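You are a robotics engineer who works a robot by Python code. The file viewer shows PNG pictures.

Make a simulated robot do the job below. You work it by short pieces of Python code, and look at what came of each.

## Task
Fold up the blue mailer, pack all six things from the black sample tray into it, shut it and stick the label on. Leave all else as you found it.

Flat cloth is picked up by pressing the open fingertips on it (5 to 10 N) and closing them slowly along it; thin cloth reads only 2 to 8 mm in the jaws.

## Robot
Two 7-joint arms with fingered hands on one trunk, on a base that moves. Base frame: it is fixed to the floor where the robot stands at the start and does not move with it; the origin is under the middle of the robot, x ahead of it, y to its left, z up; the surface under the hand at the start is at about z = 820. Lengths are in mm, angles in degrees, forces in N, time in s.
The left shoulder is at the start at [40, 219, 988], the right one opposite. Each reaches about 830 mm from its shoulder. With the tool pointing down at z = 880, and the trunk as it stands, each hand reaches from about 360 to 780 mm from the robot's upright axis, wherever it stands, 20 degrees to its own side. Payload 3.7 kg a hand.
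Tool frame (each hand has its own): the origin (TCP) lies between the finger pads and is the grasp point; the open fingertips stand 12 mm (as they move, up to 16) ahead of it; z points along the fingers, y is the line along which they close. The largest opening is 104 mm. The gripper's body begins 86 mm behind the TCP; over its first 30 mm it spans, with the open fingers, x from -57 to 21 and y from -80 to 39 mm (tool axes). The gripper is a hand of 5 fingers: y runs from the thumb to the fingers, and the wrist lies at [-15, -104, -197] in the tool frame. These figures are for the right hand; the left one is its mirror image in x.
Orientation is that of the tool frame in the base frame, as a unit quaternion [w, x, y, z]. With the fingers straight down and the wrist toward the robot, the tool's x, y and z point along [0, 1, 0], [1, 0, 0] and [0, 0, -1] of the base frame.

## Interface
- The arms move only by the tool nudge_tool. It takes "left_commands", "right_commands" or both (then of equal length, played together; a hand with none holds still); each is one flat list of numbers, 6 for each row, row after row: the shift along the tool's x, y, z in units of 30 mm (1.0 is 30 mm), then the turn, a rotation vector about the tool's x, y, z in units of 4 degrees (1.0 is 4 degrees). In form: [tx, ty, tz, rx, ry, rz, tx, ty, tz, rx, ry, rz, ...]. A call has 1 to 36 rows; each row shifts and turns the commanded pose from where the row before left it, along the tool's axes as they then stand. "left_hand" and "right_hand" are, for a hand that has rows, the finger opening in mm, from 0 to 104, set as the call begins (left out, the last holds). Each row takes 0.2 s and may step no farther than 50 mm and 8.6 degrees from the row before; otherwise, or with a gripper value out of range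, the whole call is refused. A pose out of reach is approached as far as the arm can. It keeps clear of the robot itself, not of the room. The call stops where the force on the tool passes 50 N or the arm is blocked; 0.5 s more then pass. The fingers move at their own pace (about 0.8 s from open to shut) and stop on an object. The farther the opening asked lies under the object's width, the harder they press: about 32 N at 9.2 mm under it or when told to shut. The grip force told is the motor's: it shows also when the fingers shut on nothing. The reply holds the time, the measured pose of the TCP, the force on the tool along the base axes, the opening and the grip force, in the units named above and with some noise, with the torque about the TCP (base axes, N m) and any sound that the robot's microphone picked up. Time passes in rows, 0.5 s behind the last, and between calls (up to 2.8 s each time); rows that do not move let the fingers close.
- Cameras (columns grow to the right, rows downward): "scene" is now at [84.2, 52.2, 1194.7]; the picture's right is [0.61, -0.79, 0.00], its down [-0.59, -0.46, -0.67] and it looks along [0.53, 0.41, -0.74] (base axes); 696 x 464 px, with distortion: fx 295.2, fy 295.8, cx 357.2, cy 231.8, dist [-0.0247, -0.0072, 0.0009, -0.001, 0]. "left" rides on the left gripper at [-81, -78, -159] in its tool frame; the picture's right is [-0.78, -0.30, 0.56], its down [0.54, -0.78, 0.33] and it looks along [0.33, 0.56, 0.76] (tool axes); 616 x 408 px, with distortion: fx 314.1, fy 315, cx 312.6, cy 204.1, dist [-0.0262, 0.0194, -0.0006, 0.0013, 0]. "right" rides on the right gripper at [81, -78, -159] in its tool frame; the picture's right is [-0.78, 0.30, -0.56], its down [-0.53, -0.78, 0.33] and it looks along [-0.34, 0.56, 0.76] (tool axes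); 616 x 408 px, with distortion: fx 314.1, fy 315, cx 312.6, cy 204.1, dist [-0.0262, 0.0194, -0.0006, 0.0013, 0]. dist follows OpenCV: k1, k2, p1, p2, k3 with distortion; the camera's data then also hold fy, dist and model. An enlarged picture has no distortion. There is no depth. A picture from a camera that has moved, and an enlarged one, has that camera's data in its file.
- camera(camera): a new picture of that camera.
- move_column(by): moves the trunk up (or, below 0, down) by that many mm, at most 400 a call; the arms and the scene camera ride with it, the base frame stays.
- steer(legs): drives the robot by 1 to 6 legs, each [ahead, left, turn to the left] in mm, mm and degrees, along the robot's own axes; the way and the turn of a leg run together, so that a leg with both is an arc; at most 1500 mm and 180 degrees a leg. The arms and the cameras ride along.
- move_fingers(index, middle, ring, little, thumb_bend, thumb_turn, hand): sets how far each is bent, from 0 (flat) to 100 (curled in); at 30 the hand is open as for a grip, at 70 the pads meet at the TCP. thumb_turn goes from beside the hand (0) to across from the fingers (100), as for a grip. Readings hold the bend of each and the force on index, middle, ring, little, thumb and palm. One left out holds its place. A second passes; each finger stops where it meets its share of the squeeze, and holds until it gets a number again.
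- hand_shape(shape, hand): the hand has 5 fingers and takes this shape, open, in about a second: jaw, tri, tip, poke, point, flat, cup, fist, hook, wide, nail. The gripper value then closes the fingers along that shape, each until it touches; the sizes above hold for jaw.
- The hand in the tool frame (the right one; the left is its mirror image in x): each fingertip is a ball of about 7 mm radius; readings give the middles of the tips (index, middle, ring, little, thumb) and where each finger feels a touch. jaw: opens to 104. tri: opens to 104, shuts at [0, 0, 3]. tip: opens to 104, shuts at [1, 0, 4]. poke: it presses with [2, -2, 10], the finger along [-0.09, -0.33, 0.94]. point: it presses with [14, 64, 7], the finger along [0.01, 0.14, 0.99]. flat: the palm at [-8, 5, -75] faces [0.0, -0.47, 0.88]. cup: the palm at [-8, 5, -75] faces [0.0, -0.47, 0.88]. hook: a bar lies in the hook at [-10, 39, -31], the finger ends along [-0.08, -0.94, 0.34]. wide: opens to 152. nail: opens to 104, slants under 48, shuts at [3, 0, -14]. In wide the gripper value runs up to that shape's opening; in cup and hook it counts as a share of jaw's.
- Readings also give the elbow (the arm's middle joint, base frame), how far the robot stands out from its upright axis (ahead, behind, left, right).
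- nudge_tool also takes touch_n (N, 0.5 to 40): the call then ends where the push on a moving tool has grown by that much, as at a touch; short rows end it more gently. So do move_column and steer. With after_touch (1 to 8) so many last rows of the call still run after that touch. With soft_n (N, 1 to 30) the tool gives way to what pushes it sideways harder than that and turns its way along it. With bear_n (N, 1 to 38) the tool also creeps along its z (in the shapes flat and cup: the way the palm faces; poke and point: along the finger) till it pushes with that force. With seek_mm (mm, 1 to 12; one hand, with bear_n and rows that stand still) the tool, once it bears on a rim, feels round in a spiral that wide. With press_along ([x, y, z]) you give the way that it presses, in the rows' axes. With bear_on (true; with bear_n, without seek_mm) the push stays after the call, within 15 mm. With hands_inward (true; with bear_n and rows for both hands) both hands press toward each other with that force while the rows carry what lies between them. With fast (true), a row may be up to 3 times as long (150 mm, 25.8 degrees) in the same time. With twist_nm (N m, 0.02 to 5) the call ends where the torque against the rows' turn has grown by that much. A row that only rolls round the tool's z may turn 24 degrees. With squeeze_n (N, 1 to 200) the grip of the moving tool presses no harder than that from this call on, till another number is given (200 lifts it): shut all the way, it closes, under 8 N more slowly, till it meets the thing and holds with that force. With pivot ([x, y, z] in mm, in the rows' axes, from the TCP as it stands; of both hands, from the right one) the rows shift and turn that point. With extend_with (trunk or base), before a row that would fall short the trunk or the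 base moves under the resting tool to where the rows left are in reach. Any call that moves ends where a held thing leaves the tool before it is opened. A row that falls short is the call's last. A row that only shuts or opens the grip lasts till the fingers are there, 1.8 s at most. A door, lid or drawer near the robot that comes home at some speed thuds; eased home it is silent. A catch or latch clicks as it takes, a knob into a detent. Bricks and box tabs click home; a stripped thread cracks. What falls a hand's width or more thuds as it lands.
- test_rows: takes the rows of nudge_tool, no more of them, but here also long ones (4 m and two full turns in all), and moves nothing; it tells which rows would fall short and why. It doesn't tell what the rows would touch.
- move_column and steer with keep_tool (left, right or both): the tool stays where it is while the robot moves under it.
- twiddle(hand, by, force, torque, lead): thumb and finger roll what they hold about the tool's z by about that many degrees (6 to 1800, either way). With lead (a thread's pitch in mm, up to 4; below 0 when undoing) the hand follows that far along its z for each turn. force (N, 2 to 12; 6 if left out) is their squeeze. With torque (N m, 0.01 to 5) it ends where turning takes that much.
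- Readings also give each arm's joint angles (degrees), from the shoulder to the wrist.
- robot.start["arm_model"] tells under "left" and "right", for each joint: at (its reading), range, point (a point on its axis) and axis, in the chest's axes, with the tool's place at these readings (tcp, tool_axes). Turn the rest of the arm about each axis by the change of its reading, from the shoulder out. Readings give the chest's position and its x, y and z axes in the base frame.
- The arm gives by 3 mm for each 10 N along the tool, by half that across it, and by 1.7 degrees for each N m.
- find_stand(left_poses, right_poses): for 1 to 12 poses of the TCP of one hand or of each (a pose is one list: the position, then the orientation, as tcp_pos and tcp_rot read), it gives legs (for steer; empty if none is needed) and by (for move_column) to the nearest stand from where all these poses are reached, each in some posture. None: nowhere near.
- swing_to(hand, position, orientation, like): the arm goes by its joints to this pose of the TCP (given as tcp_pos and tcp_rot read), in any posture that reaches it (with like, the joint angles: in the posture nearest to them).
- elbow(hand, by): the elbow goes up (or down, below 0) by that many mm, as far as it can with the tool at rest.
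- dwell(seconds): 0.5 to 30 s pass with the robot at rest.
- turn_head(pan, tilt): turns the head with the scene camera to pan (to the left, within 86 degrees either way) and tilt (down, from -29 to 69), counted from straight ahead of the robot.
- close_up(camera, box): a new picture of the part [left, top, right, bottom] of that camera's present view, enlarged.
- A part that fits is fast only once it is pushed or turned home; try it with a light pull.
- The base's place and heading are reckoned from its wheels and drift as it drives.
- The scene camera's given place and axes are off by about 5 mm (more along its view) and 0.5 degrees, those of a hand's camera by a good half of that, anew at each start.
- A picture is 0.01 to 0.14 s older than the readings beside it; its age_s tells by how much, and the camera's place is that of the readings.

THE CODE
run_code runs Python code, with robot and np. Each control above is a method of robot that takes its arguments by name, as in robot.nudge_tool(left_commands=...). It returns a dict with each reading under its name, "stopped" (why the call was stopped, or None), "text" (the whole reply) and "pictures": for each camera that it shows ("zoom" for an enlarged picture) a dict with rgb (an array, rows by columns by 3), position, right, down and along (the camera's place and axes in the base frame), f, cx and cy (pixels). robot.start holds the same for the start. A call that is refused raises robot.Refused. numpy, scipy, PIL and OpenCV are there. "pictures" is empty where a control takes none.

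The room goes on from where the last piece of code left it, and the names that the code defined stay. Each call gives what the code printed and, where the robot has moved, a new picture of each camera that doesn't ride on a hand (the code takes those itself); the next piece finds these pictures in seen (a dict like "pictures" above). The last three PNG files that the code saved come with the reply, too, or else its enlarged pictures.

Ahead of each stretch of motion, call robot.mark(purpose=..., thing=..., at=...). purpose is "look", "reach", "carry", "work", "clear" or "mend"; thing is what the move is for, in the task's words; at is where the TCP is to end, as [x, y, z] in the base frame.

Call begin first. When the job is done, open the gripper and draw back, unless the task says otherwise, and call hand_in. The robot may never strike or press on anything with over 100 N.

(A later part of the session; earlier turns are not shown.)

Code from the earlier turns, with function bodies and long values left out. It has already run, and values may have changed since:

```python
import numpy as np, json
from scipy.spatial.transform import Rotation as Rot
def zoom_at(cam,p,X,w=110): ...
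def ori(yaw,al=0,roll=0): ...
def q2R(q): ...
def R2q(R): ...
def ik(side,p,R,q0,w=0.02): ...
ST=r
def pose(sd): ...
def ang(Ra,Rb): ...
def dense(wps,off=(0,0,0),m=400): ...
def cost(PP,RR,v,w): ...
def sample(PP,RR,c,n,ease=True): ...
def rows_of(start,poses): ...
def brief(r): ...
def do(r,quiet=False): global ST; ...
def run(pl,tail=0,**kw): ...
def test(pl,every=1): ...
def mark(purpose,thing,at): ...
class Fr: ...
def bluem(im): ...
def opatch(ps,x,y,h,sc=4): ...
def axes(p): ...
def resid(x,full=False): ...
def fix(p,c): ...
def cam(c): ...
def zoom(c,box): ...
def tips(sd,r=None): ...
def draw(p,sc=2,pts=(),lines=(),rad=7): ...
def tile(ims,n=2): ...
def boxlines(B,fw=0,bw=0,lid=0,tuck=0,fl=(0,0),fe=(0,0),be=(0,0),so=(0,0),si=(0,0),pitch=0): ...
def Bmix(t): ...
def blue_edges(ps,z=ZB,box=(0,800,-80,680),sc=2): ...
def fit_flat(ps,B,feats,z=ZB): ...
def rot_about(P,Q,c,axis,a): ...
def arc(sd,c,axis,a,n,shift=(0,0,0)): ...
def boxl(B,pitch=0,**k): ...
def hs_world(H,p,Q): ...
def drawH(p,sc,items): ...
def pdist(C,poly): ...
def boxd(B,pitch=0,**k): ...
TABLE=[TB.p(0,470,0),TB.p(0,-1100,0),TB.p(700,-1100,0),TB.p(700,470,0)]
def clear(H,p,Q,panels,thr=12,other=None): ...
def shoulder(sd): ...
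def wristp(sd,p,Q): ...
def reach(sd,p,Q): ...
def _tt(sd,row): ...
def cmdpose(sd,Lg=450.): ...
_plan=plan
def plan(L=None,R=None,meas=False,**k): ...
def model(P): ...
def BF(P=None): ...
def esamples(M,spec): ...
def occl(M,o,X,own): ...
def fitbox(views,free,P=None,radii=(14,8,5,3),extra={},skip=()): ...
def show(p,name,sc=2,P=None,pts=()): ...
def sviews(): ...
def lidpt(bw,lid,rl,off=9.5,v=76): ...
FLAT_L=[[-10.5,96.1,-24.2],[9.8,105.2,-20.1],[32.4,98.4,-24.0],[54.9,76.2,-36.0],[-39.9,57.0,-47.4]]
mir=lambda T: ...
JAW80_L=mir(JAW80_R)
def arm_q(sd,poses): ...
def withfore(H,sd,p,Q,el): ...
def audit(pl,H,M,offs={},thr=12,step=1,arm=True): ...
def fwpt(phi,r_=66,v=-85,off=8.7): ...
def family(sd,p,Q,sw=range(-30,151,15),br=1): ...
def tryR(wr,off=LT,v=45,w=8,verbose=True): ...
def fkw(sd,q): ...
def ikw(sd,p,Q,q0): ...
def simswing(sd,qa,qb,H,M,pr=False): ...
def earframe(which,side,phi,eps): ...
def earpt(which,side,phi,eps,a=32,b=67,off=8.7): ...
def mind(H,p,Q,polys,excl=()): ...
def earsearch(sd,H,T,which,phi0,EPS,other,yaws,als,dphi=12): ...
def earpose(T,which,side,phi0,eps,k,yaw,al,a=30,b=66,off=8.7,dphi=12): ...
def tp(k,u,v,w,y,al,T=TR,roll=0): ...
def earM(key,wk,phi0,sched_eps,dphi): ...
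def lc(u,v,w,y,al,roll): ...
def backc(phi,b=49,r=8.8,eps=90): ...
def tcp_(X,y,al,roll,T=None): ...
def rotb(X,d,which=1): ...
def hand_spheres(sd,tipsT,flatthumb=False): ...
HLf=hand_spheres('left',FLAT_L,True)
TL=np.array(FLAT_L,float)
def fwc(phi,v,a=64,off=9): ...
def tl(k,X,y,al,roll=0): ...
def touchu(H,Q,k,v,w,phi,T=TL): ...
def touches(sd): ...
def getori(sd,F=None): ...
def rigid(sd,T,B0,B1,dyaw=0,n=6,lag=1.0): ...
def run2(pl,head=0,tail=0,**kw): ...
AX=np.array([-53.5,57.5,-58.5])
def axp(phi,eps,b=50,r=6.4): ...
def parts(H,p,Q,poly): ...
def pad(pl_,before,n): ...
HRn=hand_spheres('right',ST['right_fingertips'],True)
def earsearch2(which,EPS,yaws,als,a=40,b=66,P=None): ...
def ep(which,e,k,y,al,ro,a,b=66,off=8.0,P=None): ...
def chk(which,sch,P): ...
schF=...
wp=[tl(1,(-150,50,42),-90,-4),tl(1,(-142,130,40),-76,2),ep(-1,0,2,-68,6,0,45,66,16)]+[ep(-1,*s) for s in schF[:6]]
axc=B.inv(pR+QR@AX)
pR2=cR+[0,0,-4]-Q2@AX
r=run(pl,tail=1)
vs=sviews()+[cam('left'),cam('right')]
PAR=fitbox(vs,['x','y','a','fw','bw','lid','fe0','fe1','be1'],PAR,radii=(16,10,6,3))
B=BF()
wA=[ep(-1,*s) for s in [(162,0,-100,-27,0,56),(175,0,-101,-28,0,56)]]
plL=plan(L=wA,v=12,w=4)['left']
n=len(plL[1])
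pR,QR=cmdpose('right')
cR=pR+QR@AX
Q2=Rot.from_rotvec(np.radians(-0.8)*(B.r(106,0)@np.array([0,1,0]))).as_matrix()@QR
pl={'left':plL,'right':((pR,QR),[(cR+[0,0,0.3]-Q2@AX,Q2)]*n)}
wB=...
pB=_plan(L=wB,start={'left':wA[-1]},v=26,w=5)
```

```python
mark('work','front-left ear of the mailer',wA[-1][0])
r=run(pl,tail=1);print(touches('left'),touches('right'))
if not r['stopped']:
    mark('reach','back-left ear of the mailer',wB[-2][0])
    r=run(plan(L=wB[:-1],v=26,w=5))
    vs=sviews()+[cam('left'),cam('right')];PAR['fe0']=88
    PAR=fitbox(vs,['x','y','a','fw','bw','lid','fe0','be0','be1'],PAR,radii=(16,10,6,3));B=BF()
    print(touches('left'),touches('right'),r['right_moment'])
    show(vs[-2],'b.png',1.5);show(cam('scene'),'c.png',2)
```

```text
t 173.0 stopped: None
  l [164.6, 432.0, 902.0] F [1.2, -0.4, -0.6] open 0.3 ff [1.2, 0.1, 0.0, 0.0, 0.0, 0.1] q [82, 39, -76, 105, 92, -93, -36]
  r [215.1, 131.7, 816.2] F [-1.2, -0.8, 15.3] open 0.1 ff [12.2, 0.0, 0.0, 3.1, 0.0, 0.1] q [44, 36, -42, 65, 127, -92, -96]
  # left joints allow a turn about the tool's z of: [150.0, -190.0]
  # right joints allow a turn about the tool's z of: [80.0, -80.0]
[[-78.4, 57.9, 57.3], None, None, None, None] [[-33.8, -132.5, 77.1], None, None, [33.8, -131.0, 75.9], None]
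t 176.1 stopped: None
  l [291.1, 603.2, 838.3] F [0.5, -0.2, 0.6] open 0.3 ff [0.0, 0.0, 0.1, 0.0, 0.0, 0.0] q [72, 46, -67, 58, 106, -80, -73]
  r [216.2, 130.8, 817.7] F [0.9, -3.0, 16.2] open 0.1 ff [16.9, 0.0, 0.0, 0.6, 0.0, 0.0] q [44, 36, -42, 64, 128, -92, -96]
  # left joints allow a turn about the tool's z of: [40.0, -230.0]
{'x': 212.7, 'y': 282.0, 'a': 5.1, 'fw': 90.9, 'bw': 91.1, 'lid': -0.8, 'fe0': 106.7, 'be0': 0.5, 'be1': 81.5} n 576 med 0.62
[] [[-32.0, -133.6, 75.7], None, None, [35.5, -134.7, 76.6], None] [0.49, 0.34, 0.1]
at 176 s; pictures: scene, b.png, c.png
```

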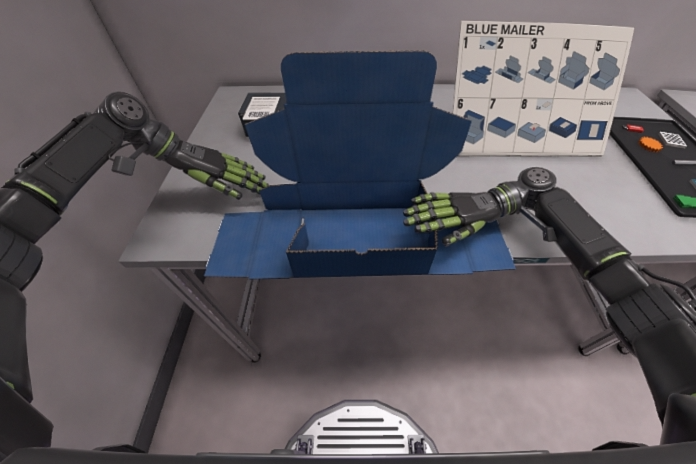

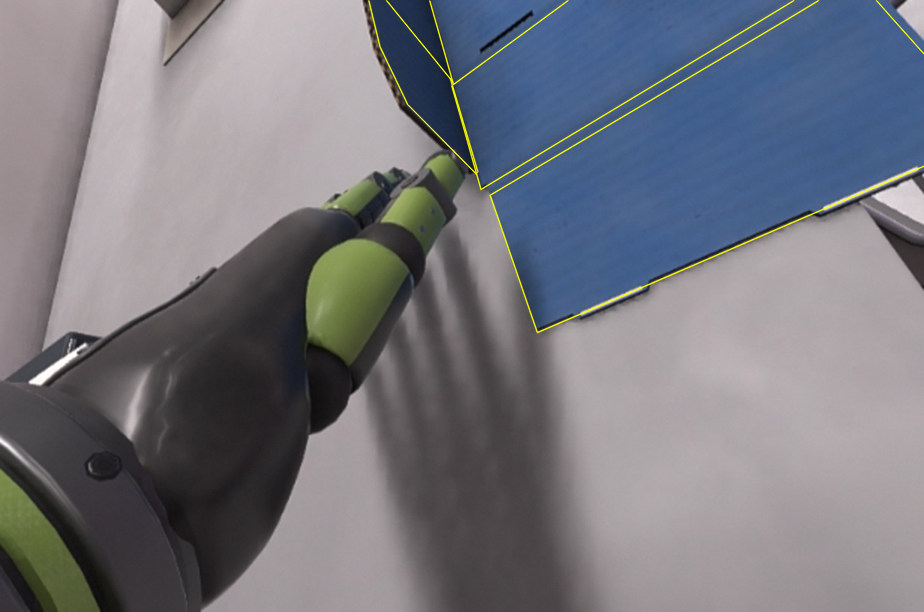

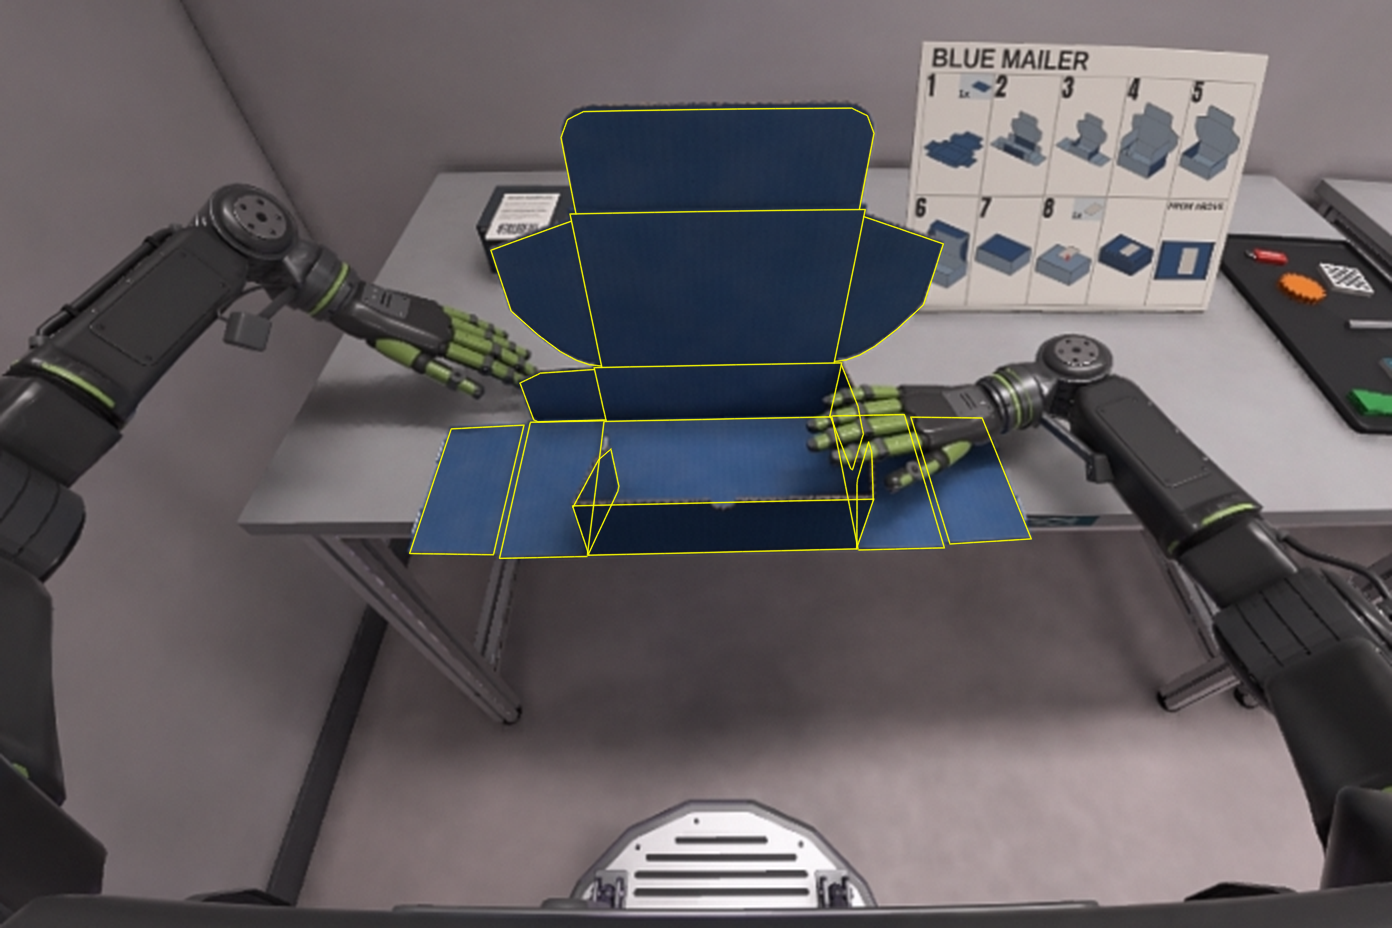

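```python
def rollR(d,dz=0,dv=0):
    pR,QR=cmdpose('right');cR=pR+QR@AX;Q2=Rot.from_rotvec(np.radians(d)*(B.r(106,0)@np.array([0,1,0]))).as_matrix()@QR
    return (pR,QR),(cR+B.R@np.array([0,dv,dz])-Q2@AX,Q2)
schB=[(0,0,-78,-4,0,35,66),(20,0,-72,-6,0,37,66),(40,0,-66,-10,0,40,64),(65,0,-58,-16,0,44,62),(90,0,-56,-22,0,48,60),(120,1,-51,-26,0,50,58),(140,2,-47,-26,0,50,60)]
wp=[ep(1,0,0,-79,-4,0,35,66,18)]+[ep(1,*s) for s in schB]
plL=plan(L=wp,v=18,w=4)['left'];n=len(plL[1])
s_,e_=rollR(0.45,-2)
pl={'left':plL,'right':(s_,[e_]*n)}
audit({'left':plL},{'left':HLf,'right':HRn},{k:v for k,v in model(PAR).items() if k!='be0'},{'left':TL[0]},thr=8)
mark('work','back-left ear of the mailer',wp[-1][0])
r=run(pl,tail=1)
vs=sviews()+[cam('left'),cam('right')];PAR['be0']=140
PAR=fitbox(vs,['x','y','a','fw','bw','lid','fe0','be0','be1'],PAR,radii=(16,10,6,3));B=BF()
print(touches('left'),touches('right'),r['right_moment'])
show(vs[-2],'b.png',1.5);show(cam('scene'),'c.png',2)
```

```text
0  l [111 208  36] r550  |
1  l [106 194  36] r538  |
2  l [ 91 191  36] r519  |
3  l [ 79 191  36] r496  |
4  l [ 67 189  38] r473  |
5  l [ 56 184  39] r451  |
6  l [ 46 178  41] r431  |
7  l [ 37 170  42] r413  |
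8  l [ 31 161  44] r398  |
9  l [ 27 148  46] r393  |
10  l [ 23 134  48] r391  |
11  l [ 19 120  53] r386  |
12  l [ 13 108  57] r381  |
13  l [ 9 93 58] r378  |
14  l [ 7 77 57] r376  |
15  l [ 6 63 54] r375  |
16  l [ 6 56 52] r375  |
left [ 80.  42. -76. 112.  81. -89.  23.]
t 180.2 stopped: None
  l [145.7, 412.5, 892.0] F [-0.6, 0.7, -0.1] open 0.3 ff [0.0, 0.7, 0.0, 0.0, 0.0, 0.0] q [80, 42, -76, 112, 81, -89, 24]
  r [215.3, 131.2, 818.7] F [0.7, -1.2, 23.1] open 0.1 ff [15.7, 0.0, 0.0, 7.9, 0.0, 0.0] q [44, 36, -42, 65, 127, -92, -96]
  # left joints allow a turn about the tool's z of: [150.0, -170.0]
  # right joints allow a turn about the tool's z of: [80.0, -80.0]
{'x': 211.3, 'y': 282.5, 'a': 5.7, 'fw': 90.6, 'bw': 92.8, 'lid': -1.0, 'fe0': 100.6, 'be0': 146.1, 'be1': 81.1} n 560 med 0.66
[None, [31.7, 65.0, 45.9], None, None, None] [[-32.9, -133.1, 75.7], None, None, [34.4, -134.4, 75.2], None] [0.45, 0.07, 0.08]
at 180 s; pictures: scene, b.png, c.png
```

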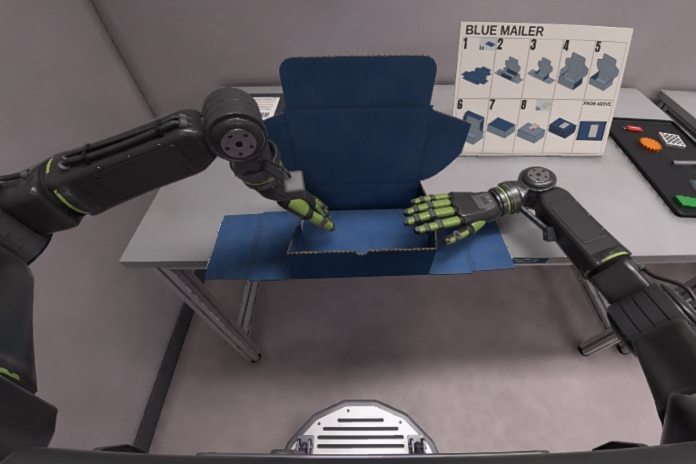

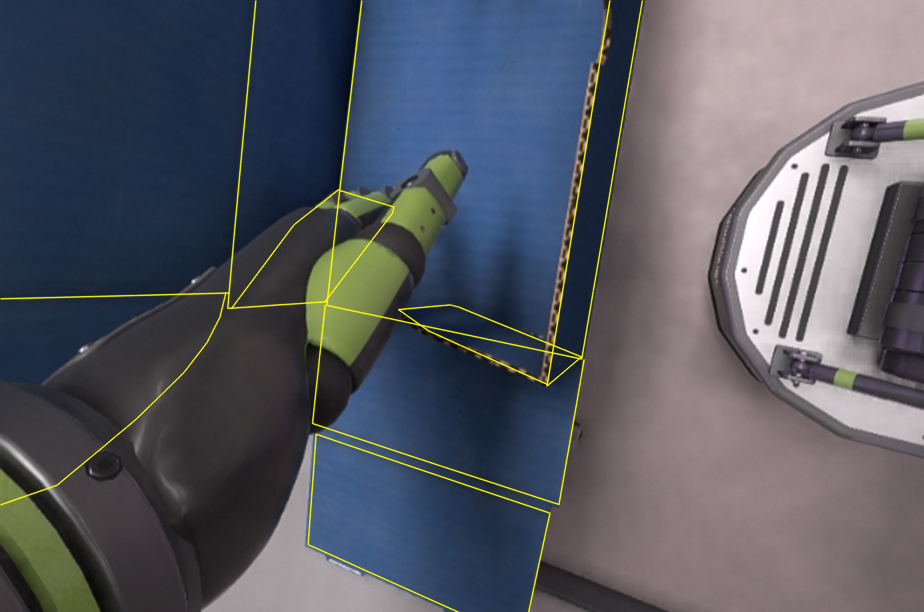

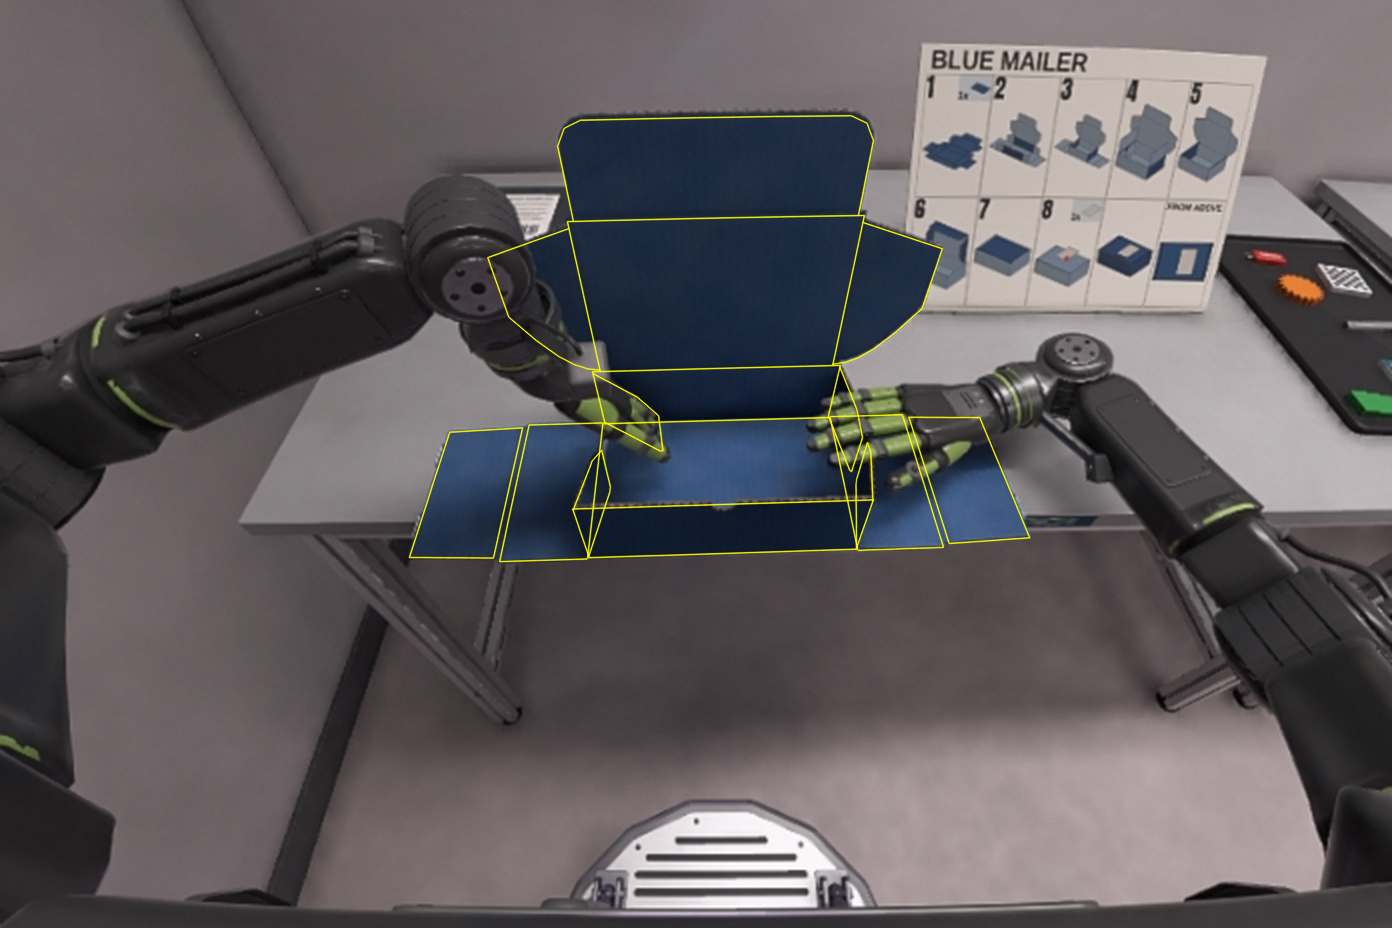

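```python
PAR.update(bw=91.5,lid=0)
wA=[ep(1,*s) for s in [(155,2,-43,-25,0,50,62),(168,2,-40,-23,0,50,62)]]
wB=[ep(1,*s) for s in [(145,2,-46,-25,0,50,60),(120,1,-51,-25,0,50,58),(100,0,-56,-22,0,48,60),(84,0,-58,-20,0,48,60)]]+[tl(0,(18,160,52),-62,-16)]
pA=plan(L=wA,v=12,w=4);pB=_plan(L=wB,start={'left':wA[-1]},v=18,w=4)
Mq={k:v for k,v in model(PAR).items() if k!='be0'}
audit(pA,{'left':HLf,'right':HRn},Mq,{'left':TL[2]},thr=8)
audit(pB,{'left':HLf,'right':HRn},Mq,{'left':TL[0]},thr=8)
mark('work','back-left ear of the mailer',wA[-1][0])
r=run(pA,tail=1);print(touches('left'),touches('right'))
if not r['stopped']:
    mark('clear','back-left ear of the mailer',wB[-1][0])
    r=run(plan(L=wB,v=18,w=4))
    vs=sviews()+[cam('left'),cam('right')];PAR['be0']=95
    PAR=fitbox(vs,['x','y','a','fw','bw','lid','fe0','be0','be1'],PAR,radii=(16,10,6,3));B=BF()
    print(touches('left'),touches('right'),r['right_moment'])
    show(vs[-2],'b.png',1.5);show(zoom_at('scene',cam('scene'),B.p(0,125,40),130),'c.png',1.5)
```

```text
0  l [45 76 51] r377  |
1  l [52 70 51] r380  |
2  l [62 66 51] r384  |
left [ 79.  38. -77. 110.  77. -87.  32.]
0  l [26 38 52] r379  |
1  l [13 47 51] r372  |
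2  l [ 9 60 53] r371  |
3  l [ 9 76 55] r371  |
4  l [ 9 91 57] r372  |
5  l [ 12 104  56] r375 fe0:index 8 |
6  l [ 19 114  50] r382 fe0:thumb 5 |
7  l [ 23 127  47] r387  |
8  l [ 24 142  48] r389  |
9  l [ 21 153  50] r389  |
10  l [ 18 160  52] r389  |
left [ 73.  63. -72. 108.  89. -75. -16.]
t 181.5 stopped: None
  l [164.1, 383.0, 888.4] F [-0.9, 0.2, -0.9] open 0.3 ff [0.1, 0.1, 0.7, 0.0, 0.0, 0.0] q [81, 38, -78, 110, 78, -87, 33]
  r [215.2, 131.3, 817.6] F [0.3, -0.6, 20.4] open 96.0 ff [11.9, 0.1, 0.0, 8.7, 0.0, 0.1] q [44, 36, -42, 65, 127, -92, -96]
  # left joints allow a turn about the tool's z of: [140.0, -160.0]
[None, None, [64.1, 66.4, 45.8], None, None] [[-33.1, -133.0, 75.6], None, None, [34.6, -133.5, 76.4], None]
t 185.3 stopped: None
  l [166.1, 532.1, 872.2] F [0.9, 0.3, -0.5] open 0.3 ff [0.0, 0.1, 0.1, 0.0, 0.0, 0.1] q [73, 62, -72, 109, 89, -75, -16]
  r [216.0, 131.5, 819.4] F [1.6, -0.8, 20.7] open 96.0 ff [3.8, 0.0, 0.0, 17.6, 0.0, 0.0] q [44, 36, -42, 65, 127, -92, -97]
  # left joints allow a turn about the tool's z of: [160.0, -170.0]
{'x': 210.6, 'y': 281.8, 'a': 5.9, 'fw': 91.4, 'bw': 92.5, 'lid': -0.9, 'fe0': 99.2, 'be0': 108.0, 'be1': 79.5} n 625 med 0.73
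[] [[-34.7, -130.9, 76.6], None, None, [33.1, -133.9, 76.5], None] [0.47, -0.49, -0.08]
at 185 s; pictures: scene, b.png, c.png
```

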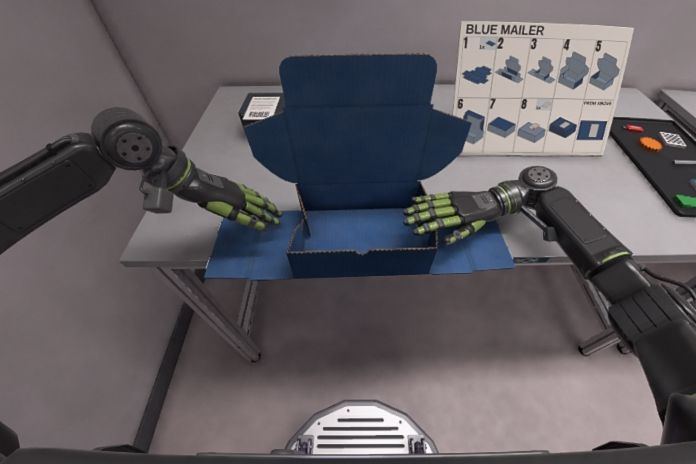

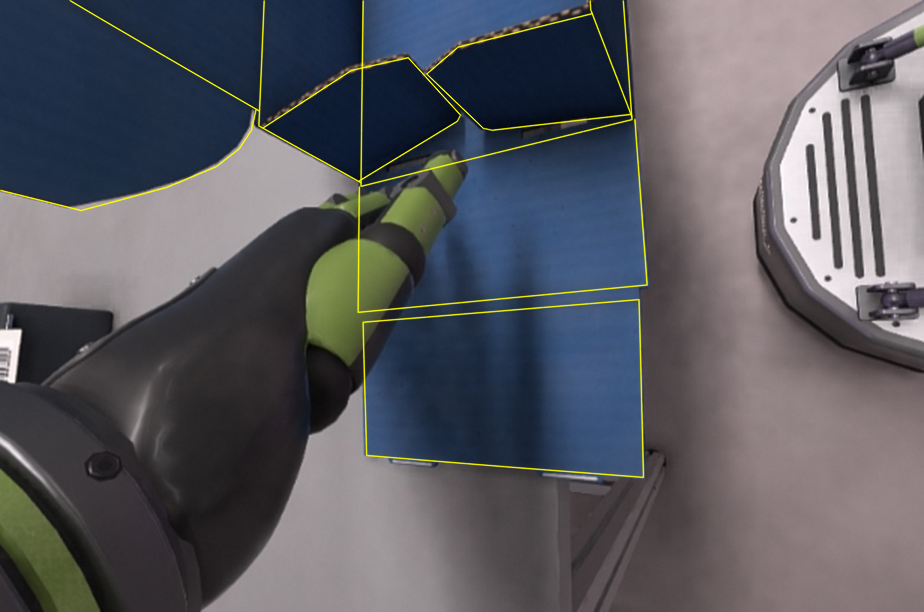

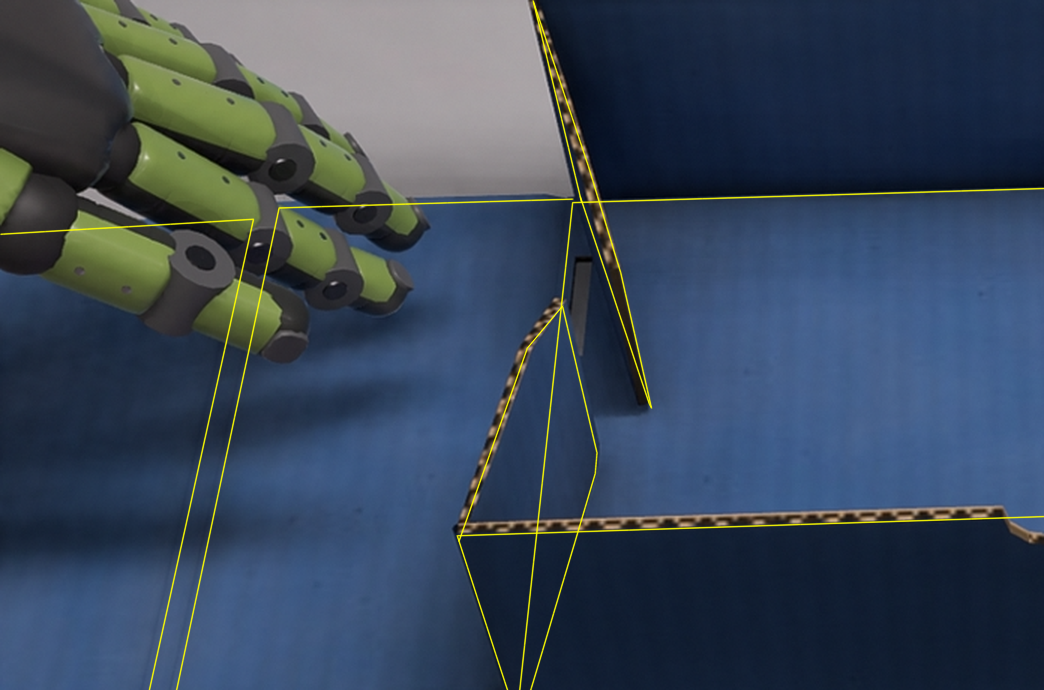

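```python
mark('reach','left side wall of the mailer',B.p(0,270,10))
r=do(robot.hand_shape(shape='wide',hand='left'))
print(r['left_fingertips'],r['left_bend'],r['left_grip_width'],r['right_fingertips'],touches('right'))
print(JAW80_L)
p,Q=pose('left');print([np.round(B.inv(p+Q@np.array(t))).tolist() for t in ST['left_fingertips']])
print(np.round([B.inv(x) for x in TABLE]))
```

```text
t 186.2 stopped: None
  l [166.2, 532.0, 872.2] F [-0.2, 0.4, -0.1] open 127.6 ff [0.0, 0.0, 0.0, 0.1, 0.0, 0.0] q [73, 62, -72, 109, 89, -75, -16]
  r [214.9, 130.1, 817.4] F [-0.6, -1.4, 19.1] open 0.0 ff [8.6, 0.0, 0.1, 11.1, 0.0, 0.0] q [44, 36, -42, 65, 127, -92, -96]
[[-5.8, 83.1, -14.9], [11.5, 83.5, -13.5], [28.1, 87.0, -18.0], [46.4, 77.4, -37.2], [-9.7, -74.4, -8.3]] [13.0, 15.0, 10.0, 0.0, 1.0, 78.0] 127.6 [[12.7, 99.0, -27.8], [-10.0, 106.2, -20.6], [-33.1, 97.5, -23.3], [-55.4, 80.0, -42.3], [40.0, 56.7, -47.4]] [[-34.4, -132.7, 76.2], None, None, [32.8, -136.0, 76.1], None]
[[-5.4, 46.7, 3.3], [11.9, 47.8, 3.8], [26.4, 48.1, 0.6], [42.2, 48.5, -15.1], [0.1, -48.1, 2.7]]
[[15.0, 176.0, 44.0], [31.0, 184.0, 42.0], [48.0, 188.0, 46.0], [62.0, 200.0, 67.0], [-59.0, 310.0, 81.0]]
[[  -33.   475.    -0.]
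 [  -71. -1095.    -0.]
 [  629. -1112.    -0.]
 [  667.   458.    -0.]]
at 186 s; pictures: scene
```

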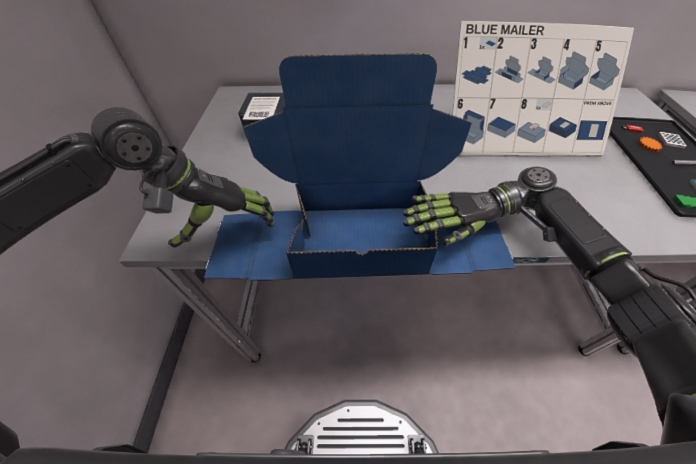

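```python
WL=np.array([[-5.8,83.1,-14.9],[11.5,83.5,-13.5],[28.1,87,-18],[46.4,77.4,-37.2],[0,-84,-14]])
def tw(k,X,y,al,roll=0,T=None):
    T=WL if T is None else T;Q=B.r(y,al,roll);return (B.p(*X)-Q@T[k],Q)
wL=[tw(1,(22,186,22),-66,-12),tw(1,(18,186,4),-68,-10)]
plL=plan(L=wL,v=14,w=4)['left'];nL=len(plL[1])
s_,e_=rollR(-0.1,10.0)
print(B.inv(s_[0]+s_[1]@AX),B.inv(pose('right')[0]+pose('right')[1]@AX))
n=nL+1
pl={'left':pad(plL,0,n),'right':(s_,[s_]*(n-2)+[((s_[0]+e_[0])/2,e_[1]),e_])}
mark('work','left side wall of the mailer',wL[-1][0])
r=run(pl,tail=2)
vs=sviews()+[cam('left'),cam('right')]
PAR=fitbox(vs,['x','y','a','fw','bw','lid','fe0','be0','be1'],{**PAR,'fe0':94,'be0':95},radii=(16,10,6,3));B=BF()
print(touches('left'),touches('right'),r['right_moment'],r['left_fingertips'])
show(vs[-2],'b.png',1.5);show(zoom_at('scene',cam('scene'),B.p(0,125,40),130),'c.png',1.5)
```

```text
[  33.05495309 -127.91751885   70.32164064] [  32.79901357 -131.33063408   82.51629464]
t 188.5 stopped: None
  l [162.1, 534.5, 827.7] F [-2.9, 2.7, 9.1] open 151.8 ff [0.0, 9.9, 0.0, 0.0, 0.0, 0.0] q [66, 67, -73, 108, 93, -62, -29]
  r [214.5, 130.5, 820.4] F [1.8, -1.1, 8.9] open 0.0 ff [7.7, 0.0, 0.0, 1.0, 0.1, 0.0] q [44, 36, -42, 66, 127, -92, -95]
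  # left joints allow a turn about the tool's z of: [160.0, -170.0]
  # right joints allow a turn about the tool's z of: [80.0, -80.0]
{'x': 212.9, 'y': 282.1, 'a': 6.1, 'fw': 87.4, 'bw': 89.2, 'lid': -0.3, 'fe0': 89.5, 'be0': 89.2, 'be1': 84.2} n 481 med 0.64
[None, [16.8, 178.4, 2.1], None, None, None] [[-36.2, -131.0, 75.8], None, None, [31.6, -133.7, 75.9], None] [0.2, 0.19, -0.02] [[-5.8, 83.1, -14.9], [10.3, 83.0, -14.2], [27.4, 84.9, -17.2], [45.6, 75.9, -35.5], [0.2, -84.3, -15.2]]
at 190 s; pictures: scene, b.png, c.png
```

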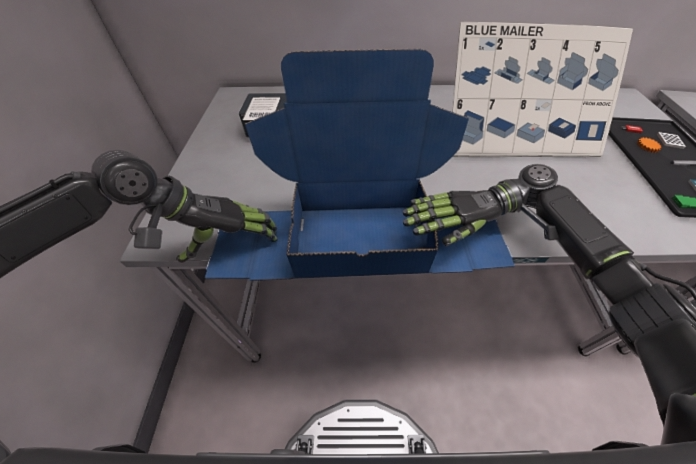

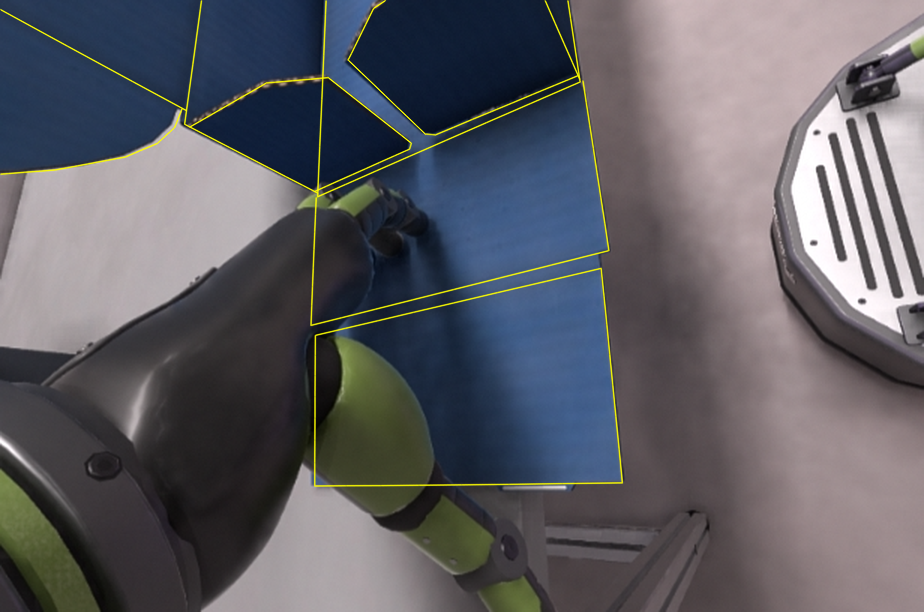

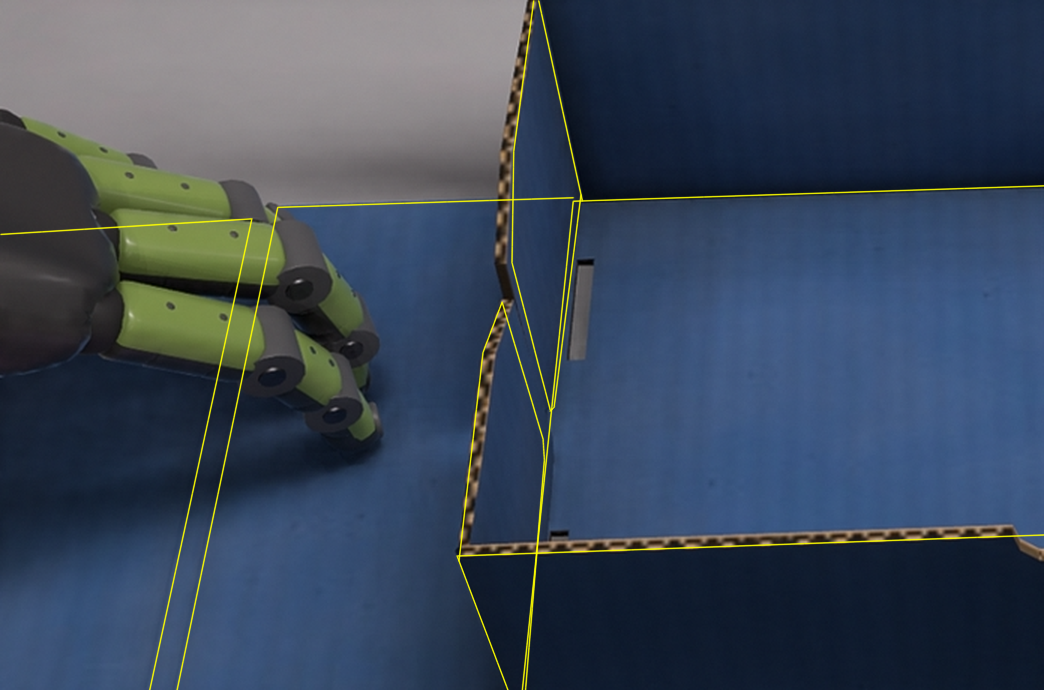

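```python
s_,e1=rollR(0.35,1.2,0)
wR=[e1,(e1[0]+B.R@np.array([0,26,0]),e1[1])]
mark('work','right ears of the mailer',wR[-1][0])
r=run(plan(R=wR,v=7),tail=1)
vs=sviews()+[cam('left'),cam('right')]
PAR=fitbox(vs,['x','y','a','fw','bw','lid','fe0','be0','be1','fe1'],{**PAR,'fe1':108,'be1':106},radii=(16,10,6,3));B=BF()
print(touches('left'),touches('right'),r['right_moment'])
show(vs[-1],'b.png',1.5);show(zoom_at('scene',cam('scene'),B.p(0,-115,40),130),'c.png',1.5)
```

```text
t 192.1 stopped: None
  l [162.2, 533.6, 829.9] F [0.0, 1.9, 10.2] open 151.7 ff [0.0, 10.7, 0.1, 0.1, 0.0, 0.1] q [66, 67, -73, 108, 93, -62, -29]
  r [211.0, 155.7, 820.5] F [1.1, -4.8, 6.4] open 96.2 ff [3.2, 0.1, 0.0, 2.6, 6.0, 0.1] q [44, 34, -42, 68, 126, -90, -93]
  # right joints allow a turn about the tool's z of: [80.0, -90.0]
{'x': 213.0, 'y': 283.1, 'a': 5.9, 'fw': 90.7, 'bw': 88.3, 'lid': -4.0, 'fe0': 88.1, 'be0': 88.5, 'be1': 110.2, 'fe1': 113.1} n 549 med 0.49
[None, [15.8, 176.7, 4.1], None, None, None] [[-38.0, -105.5, 76.6], None, None, [33.0, -109.5, 78.6], [-70.0, -120.2, 67.4]] [0.38, 0.03, 0.36]
at 192 s; pictures: scene, b.png, c.png
```

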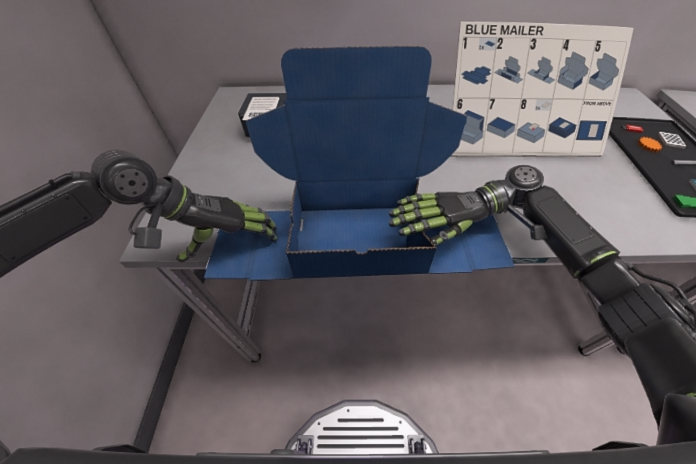

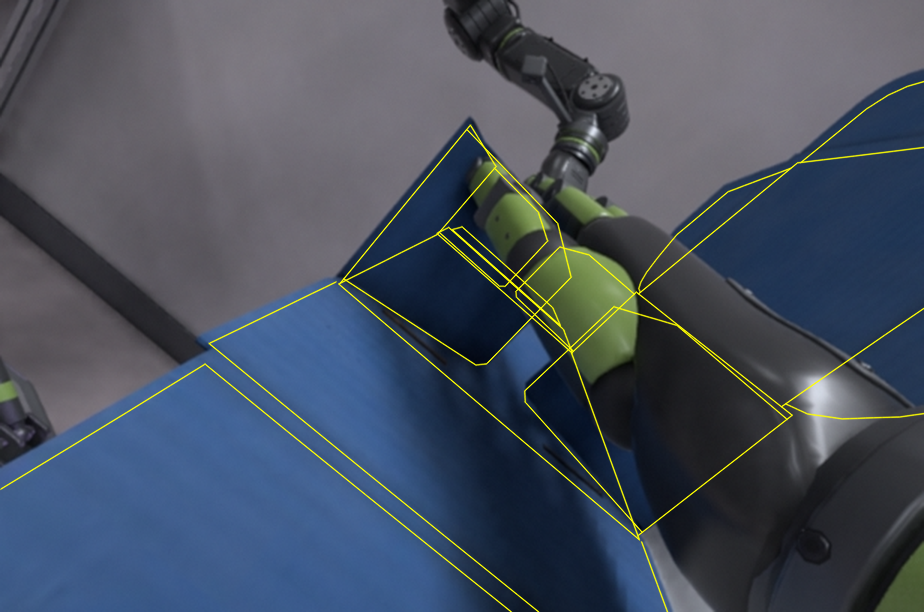

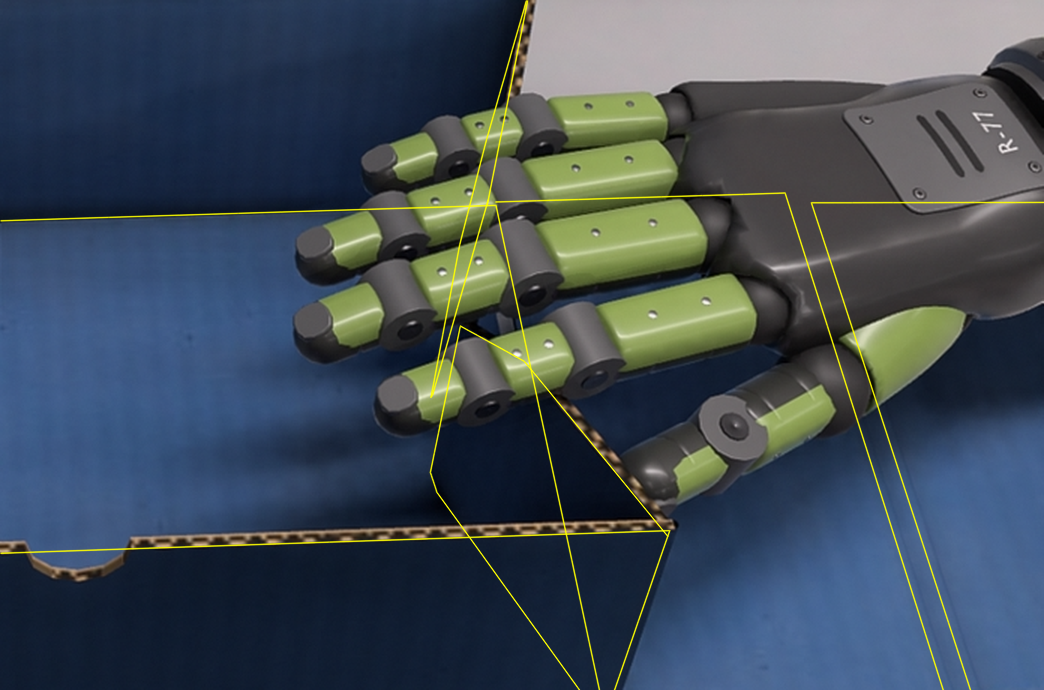

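```python
WL=np.array([[-5.8,83.1,-14.9],[10.8,83.3,-13.8],[27.8,86,-17.6],[46,76.6,-36.3],[0.2,-84.3,-15.2]])
HLw=hand_spheres('left',WL)
def jawT(o,sd='left'):
    h=o/2+7.5;T=np.array([[-5.6,h-.8,3.3],[11.6,h,3.9],[27,h+.6,0.5],[42.5,h+.8,-15.3],[0.1,-h-.5,2.7]])
    if sd=='right': T[:,0]*=-1
    return T
e0=np.array([166.1,282,0]);ed=np.array([-np.sin(np.radians(4.5)),np.cos(np.radians(4.5)),0])
APRON=np.array([e0+ed*470+[0,0,819.7],e0-ed*900+[0,0,819.7],e0-ed*900+[0,0,750],e0+ed*470+[0,0,750]])
PAR.update(fw=90,bw=89.5,lid=-1)
def sop(sig,r,u,off=9.,side=1):
    s=np.radians(sig);return np.array([u,side*(127+r*np.cos(s)+off*np.sin(s)),1.2+r*np.sin(s)-off*np.cos(s)])
def Ms(so=0,si=0,k=0):
    M=model({**PAR,'so%d'%k:so,'si%d'%k:si});M['apron']=APRON;return M
def sigma_of(H,p,Q,k=0):
    C,Rr=hs_world(H,p,Q)
    for s in np.arange(100,-1,-1.):
        M=Ms(s,0,k);D=np.array([pdist(C,M[n%k])-Rr-1.2 for n in('so%d','si%d')]);i=np.unravel_index(np.argmin(D),D.shape)
        if D[i]<0: return s,H[i[1]][0],np.round(B.inv(C[i[1]])).astype(int).tolist()
wp1=[tw(1,(12,196,34),-67,-6),tw(1,(-60,245,56),-60,14),tw(2,(-112,282,28),-54,34),tw(2,(-108,288,-14),-52,44),tw(2,(-80,278,-24),-52,46),tw(2,(-60,272,-24),-52,46)]
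wp2=[tw(2,sop(s,r,u,off),y,al) for s,r,u,off,y,al in[(8,146,-60,18,-52,46),(20,146,-60,14,-54,45),(33,146,-58,10,-57,43),(45,146,-54,9,-60,40)]]
p1=plan(L=wp1,v=30,w=6);p2=_plan(L=wp2,start={'left':wp1[-1]},v=14,w=5)
HRn=hand_spheres('right',ST['right_fingertips'],True)
audit(p1,{'left':HLw,'right':HRn},Ms(),{'left':WL[2]},thr=14)
for p,Q in p2['left'][1]: print(sigma_of(HLw,p,Q),clear(HLw,p,Q,{'apron':APRON},14))
print(np.round([a[0] for a in arm_q('left',p1['left'][1]+p2['left'][1])]).astype(int))
```

```text
0  l [ 31 191  21] r389 so0:middle 8; table:middle 11 |
1  l [ 27 204  40] r383  |
2  l [ 10 220  48] r369  |
3  l [-15 237  54] r352  |
4  l [-41 250  60] r339  |
5  l [-64 259  60] r332  |
6  l [-88 268  51] r334  |
7  l [-107  277   37] r347  |
8  l [-113  284   19] r372 IK17  |
9  l [-111  287   -5] r404 IK51  |
10  l [-96 283 -21] r429 IK78  |
11  l [-73 276 -24] r438 IK90 si0:ring 8 |
12  l [-60 272 -24] r442 IK93 si0:ring 4; apron:little 10 |
left [ 106.  105. -145.  118.  162.  -25. -112.]
(np.float64(0.0), 'ring', [-78, 296, -6]) apron:little 10
(np.float64(4.0), 'ring', [-78, 297, 5]) apron:little 10; table:little 11
(np.float64(9.0), 'middle', [-83, 275, 17]) apron:ring 13; table:ring 14
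(np.float64(14.0), 'middle', [-83, 273, 30]) 
(np.float64(19.0), 'middle', [-83, 271, 44]) 
(np.float64(24.0), 'middle', [-82, 268, 57]) 
(np.float64(30.0), 'middle', [-81, 263, 70]) 
(np.float64(35.0), 'middle', [-80, 257, 82]) 
(np.float64(40.0), 'middle', [-79, 250, 94]) 
(np.float64(45.0), 'index', [-84, 224, 89]) 
(np.float64(48.0), 'index', [-83, 220, 94]) 
[[  66   68  -72  108   94  -63  -30]
 [  65   73  -71  110   99  -59  -34]
 [  61   81  -71  113  106  -51  -40]
 [  58   90  -74  117  116  -41  -50]
 [  58   97  -81  120  130  -34  -66]
 [  63  102  -93  122  147  -29  -86]
 [  75  106 -112  121  162  -30 -107]
 [  99  112 -137  118  162  -35 -114]
 [ 105  115 -145  116  162  -37 -118]
 [ 104  115 -145  116  162  -35 -118]
 [ 104  112 -145  117  162  -32 -117]
 [ 105  108 -145  117  162  -27 -114]
 [ 106  105 -145  118  162  -25 -112]
 [ 106  106 -145  118  162  -26 -112]
 [ 107  107 -145  118  162  -27 -112]
 [ 109  109 -145  118  162  -29 -112]
 [ 110  109 -145  118  162  -30 -111]
 [ 111  110 -145  118  162  -31 -111]
 [ 112  110 -145  118  162  -33 -110]
 [ 114  110 -145  118  162  -34 -109]
 [ 115  109 -145  118  162  -34 -108]
 [ 116  108 -145  118  162  -35 -107]
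 [ 117  106 -145  118  162  -35 -106]
 [ 117  105 -145  119  162  -35 -105]]
at 192 s; pictures: scene
```

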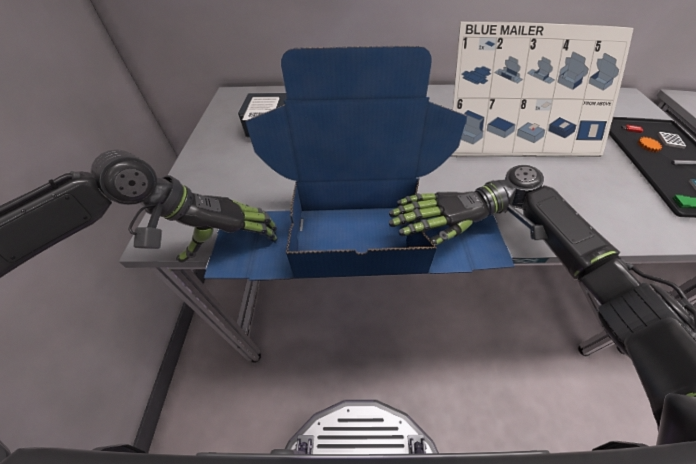

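```python
TF=np.array(FLAT_L[:4]+[[0.2,-84.3,-15.2]],float);HLs2=hand_spheres('left',TF)
print('now',ST['left_joint angles'],ST['left_elbow'])
p,Q=pose('left')
for f in family('left',p,Q,range(30,121,15)): print(f)
for T_,y,al in[(TF,-60,22),(TF,-75,20),(TF,-90,15),(WL,-90,28),(WL,-60,40)]:
    p,Q=tw(2,(-62,280,-18),y,al,T=T_);print('--',y,al,round(reach('left',p,Q)))
    for f in family('left',p,Q,range(0,106,15)): print(f)
```

```text
now [65.6, 67.2, -72.9, 108.5, 92.8, -61.7, -29.4] [-110.1, 763.8, 1055.0]
(30, [25, 31, -3, 108, 62, -107, -40], 8, [173, 381, -237])
(45, [27, 43, -14, 108, 71, -96, -35], 19, [165, 430, -200])
(60, [33, 54, -28, 108, 79, -84, -31], 31, [162, 468, -152])
(75, [47, 63, -49, 108, 87, -71, -30], 36, [164, 493, -96])
(90, [73, 68, -82, 108, 95, -59, -30], 36, [172, 504, -36])
(105, [102, 66, -119, 108, 105, -46, -33], 28, [184, 499, 24])
(120, [121, 58, -145, 108, 119, -35, -40], 2, [201, 480, 79])
-- -60 22 400
(0, [4, 5, 53, 106, 66, -119, -80], -4, [72, 261, -312])
(15, [-5, 12, 45, 106, 76, -107, -76], 8, [27, 300, -306])
(30, [-13, 21, 38, 106, 85, -95, -74], 20, [-10, 343, -286])
(45, [-20, 31, 31, 106, 93, -82, -73], 33, [-37, 388, -256])
(60, [-27, 41, 26, 106, 102, -70, -75], 38, [-50, 431, -216])
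(75, [-33, 51, 21, 106, 112, -58, -79], 33, [-51, 470, -170])
(90, [-40, 62, 16, 106, 126, -48, -87], 26, [-37, 501, -120])
(105, [-48, 73, 14, 106, 143, -39, -99], 18, [-11, 523, -70])
-- -75 20 446
(0, [11, 13, 48, 94, 64, -127, -88], -12, [113, 302, -297])
(15, [4, 20, 39, 94, 76, -117, -83], -2, [75, 340, -290])
(30, [-3, 29, 31, 94, 86, -105, -81], 10, [43, 380, -272])
(45, [-9, 38, 24, 94, 96, -94, -82], 21, [21, 420, -243])
(60, [-14, 48, 17, 94, 106, -83, -84], 32, [9, 457, -205])
(75, [-18, 58, 9, 94, 117, -72, -88], 43, [9, 489, -161])
(90, [-19, 69, 0, 94, 129, -63, -95], 35, [21, 513, -113])
(105, [-14, 79, -16, 94, 144, -55, -105], 20, [43, 528, -66])
-- -90 15 481
(0, [20, 18, 40, 84, 56, -134, -98], -19, [156, 327, -273])
(15, [14, 26, 31, 84, 71, -125, -92], -10, [125, 364, -268])
(30, [9, 34, 22, 84, 83, -115, -90], 0, [99, 402, -250])
(45, [5, 43, 13, 84, 94, -105, -89], 10, [81, 439, -223])
(60, [4, 53, 3, 84, 105, -94, -91], 21, [72, 471, -187])
(75, [5, 63, -10, 84, 116, -85, -95], 30, [72, 497, -145])
(90, [13, 72, -29, 84, 127, -76, -100], 37, [81, 515, -101])
(105, [41, 78, -68, 84, 141, -68, -108], 23, [100, 524, -56])
-- -90 28 511
(0, [20, 18, 41, 74, 66, -132, -98], -17, [156, 330, -273])
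(15, [15, 25, 31, 74, 80, -123, -94], -8, [128, 363, -268])
(30, [10, 33, 21, 74, 92, -114, -94], 1, [105, 397, -253])
(45, [7, 42, 10, 74, 103, -105, -95], 10, [90, 431, -229])
(60, [7, 50, -2, 74, 115, -96, -98], 19, [83, 461, -198])
(75, [9, 59, -16, 74, 126, -88, -103], 27, [85, 486, -163])
(90, [17, 67, -35, 74, 139, -81, -109], 25, [95, 504, -124])
(105, [36, 72, -65, 74, 152, -76, -117], 12, [114, 514, -86])
-- -60 40 448
(0, [3, 4, 54, 93, 79, -113, -86], 2, [68, 256, -313])
(15, [-5, 11, 45, 93, 90, -102, -85], 13, [27, 291, -308])
(30, [-12, 19, 36, 93, 99, -91, -86], 24, [-6, 331, -292])
(45, [-18, 28, 27, 93, 110, -80, -89], 35, [-29, 374, -267])
(60, [-23, 37, 19, 93, 121, -70, -94], 43, [-40, 416, -234])
(75, [-27, 48, 11, 93, 134, -61, -101], 30, [-38, 454, -196])
(90, [-29, 58, 2, 93, 149, -54, -112], 15, [-23, 487, -155])
(105, [-27, 68, -10, 93, 168, -50, -125], -4, [3, 511, -114])
at 192 s; pictures: none, as the robot has not moved
```

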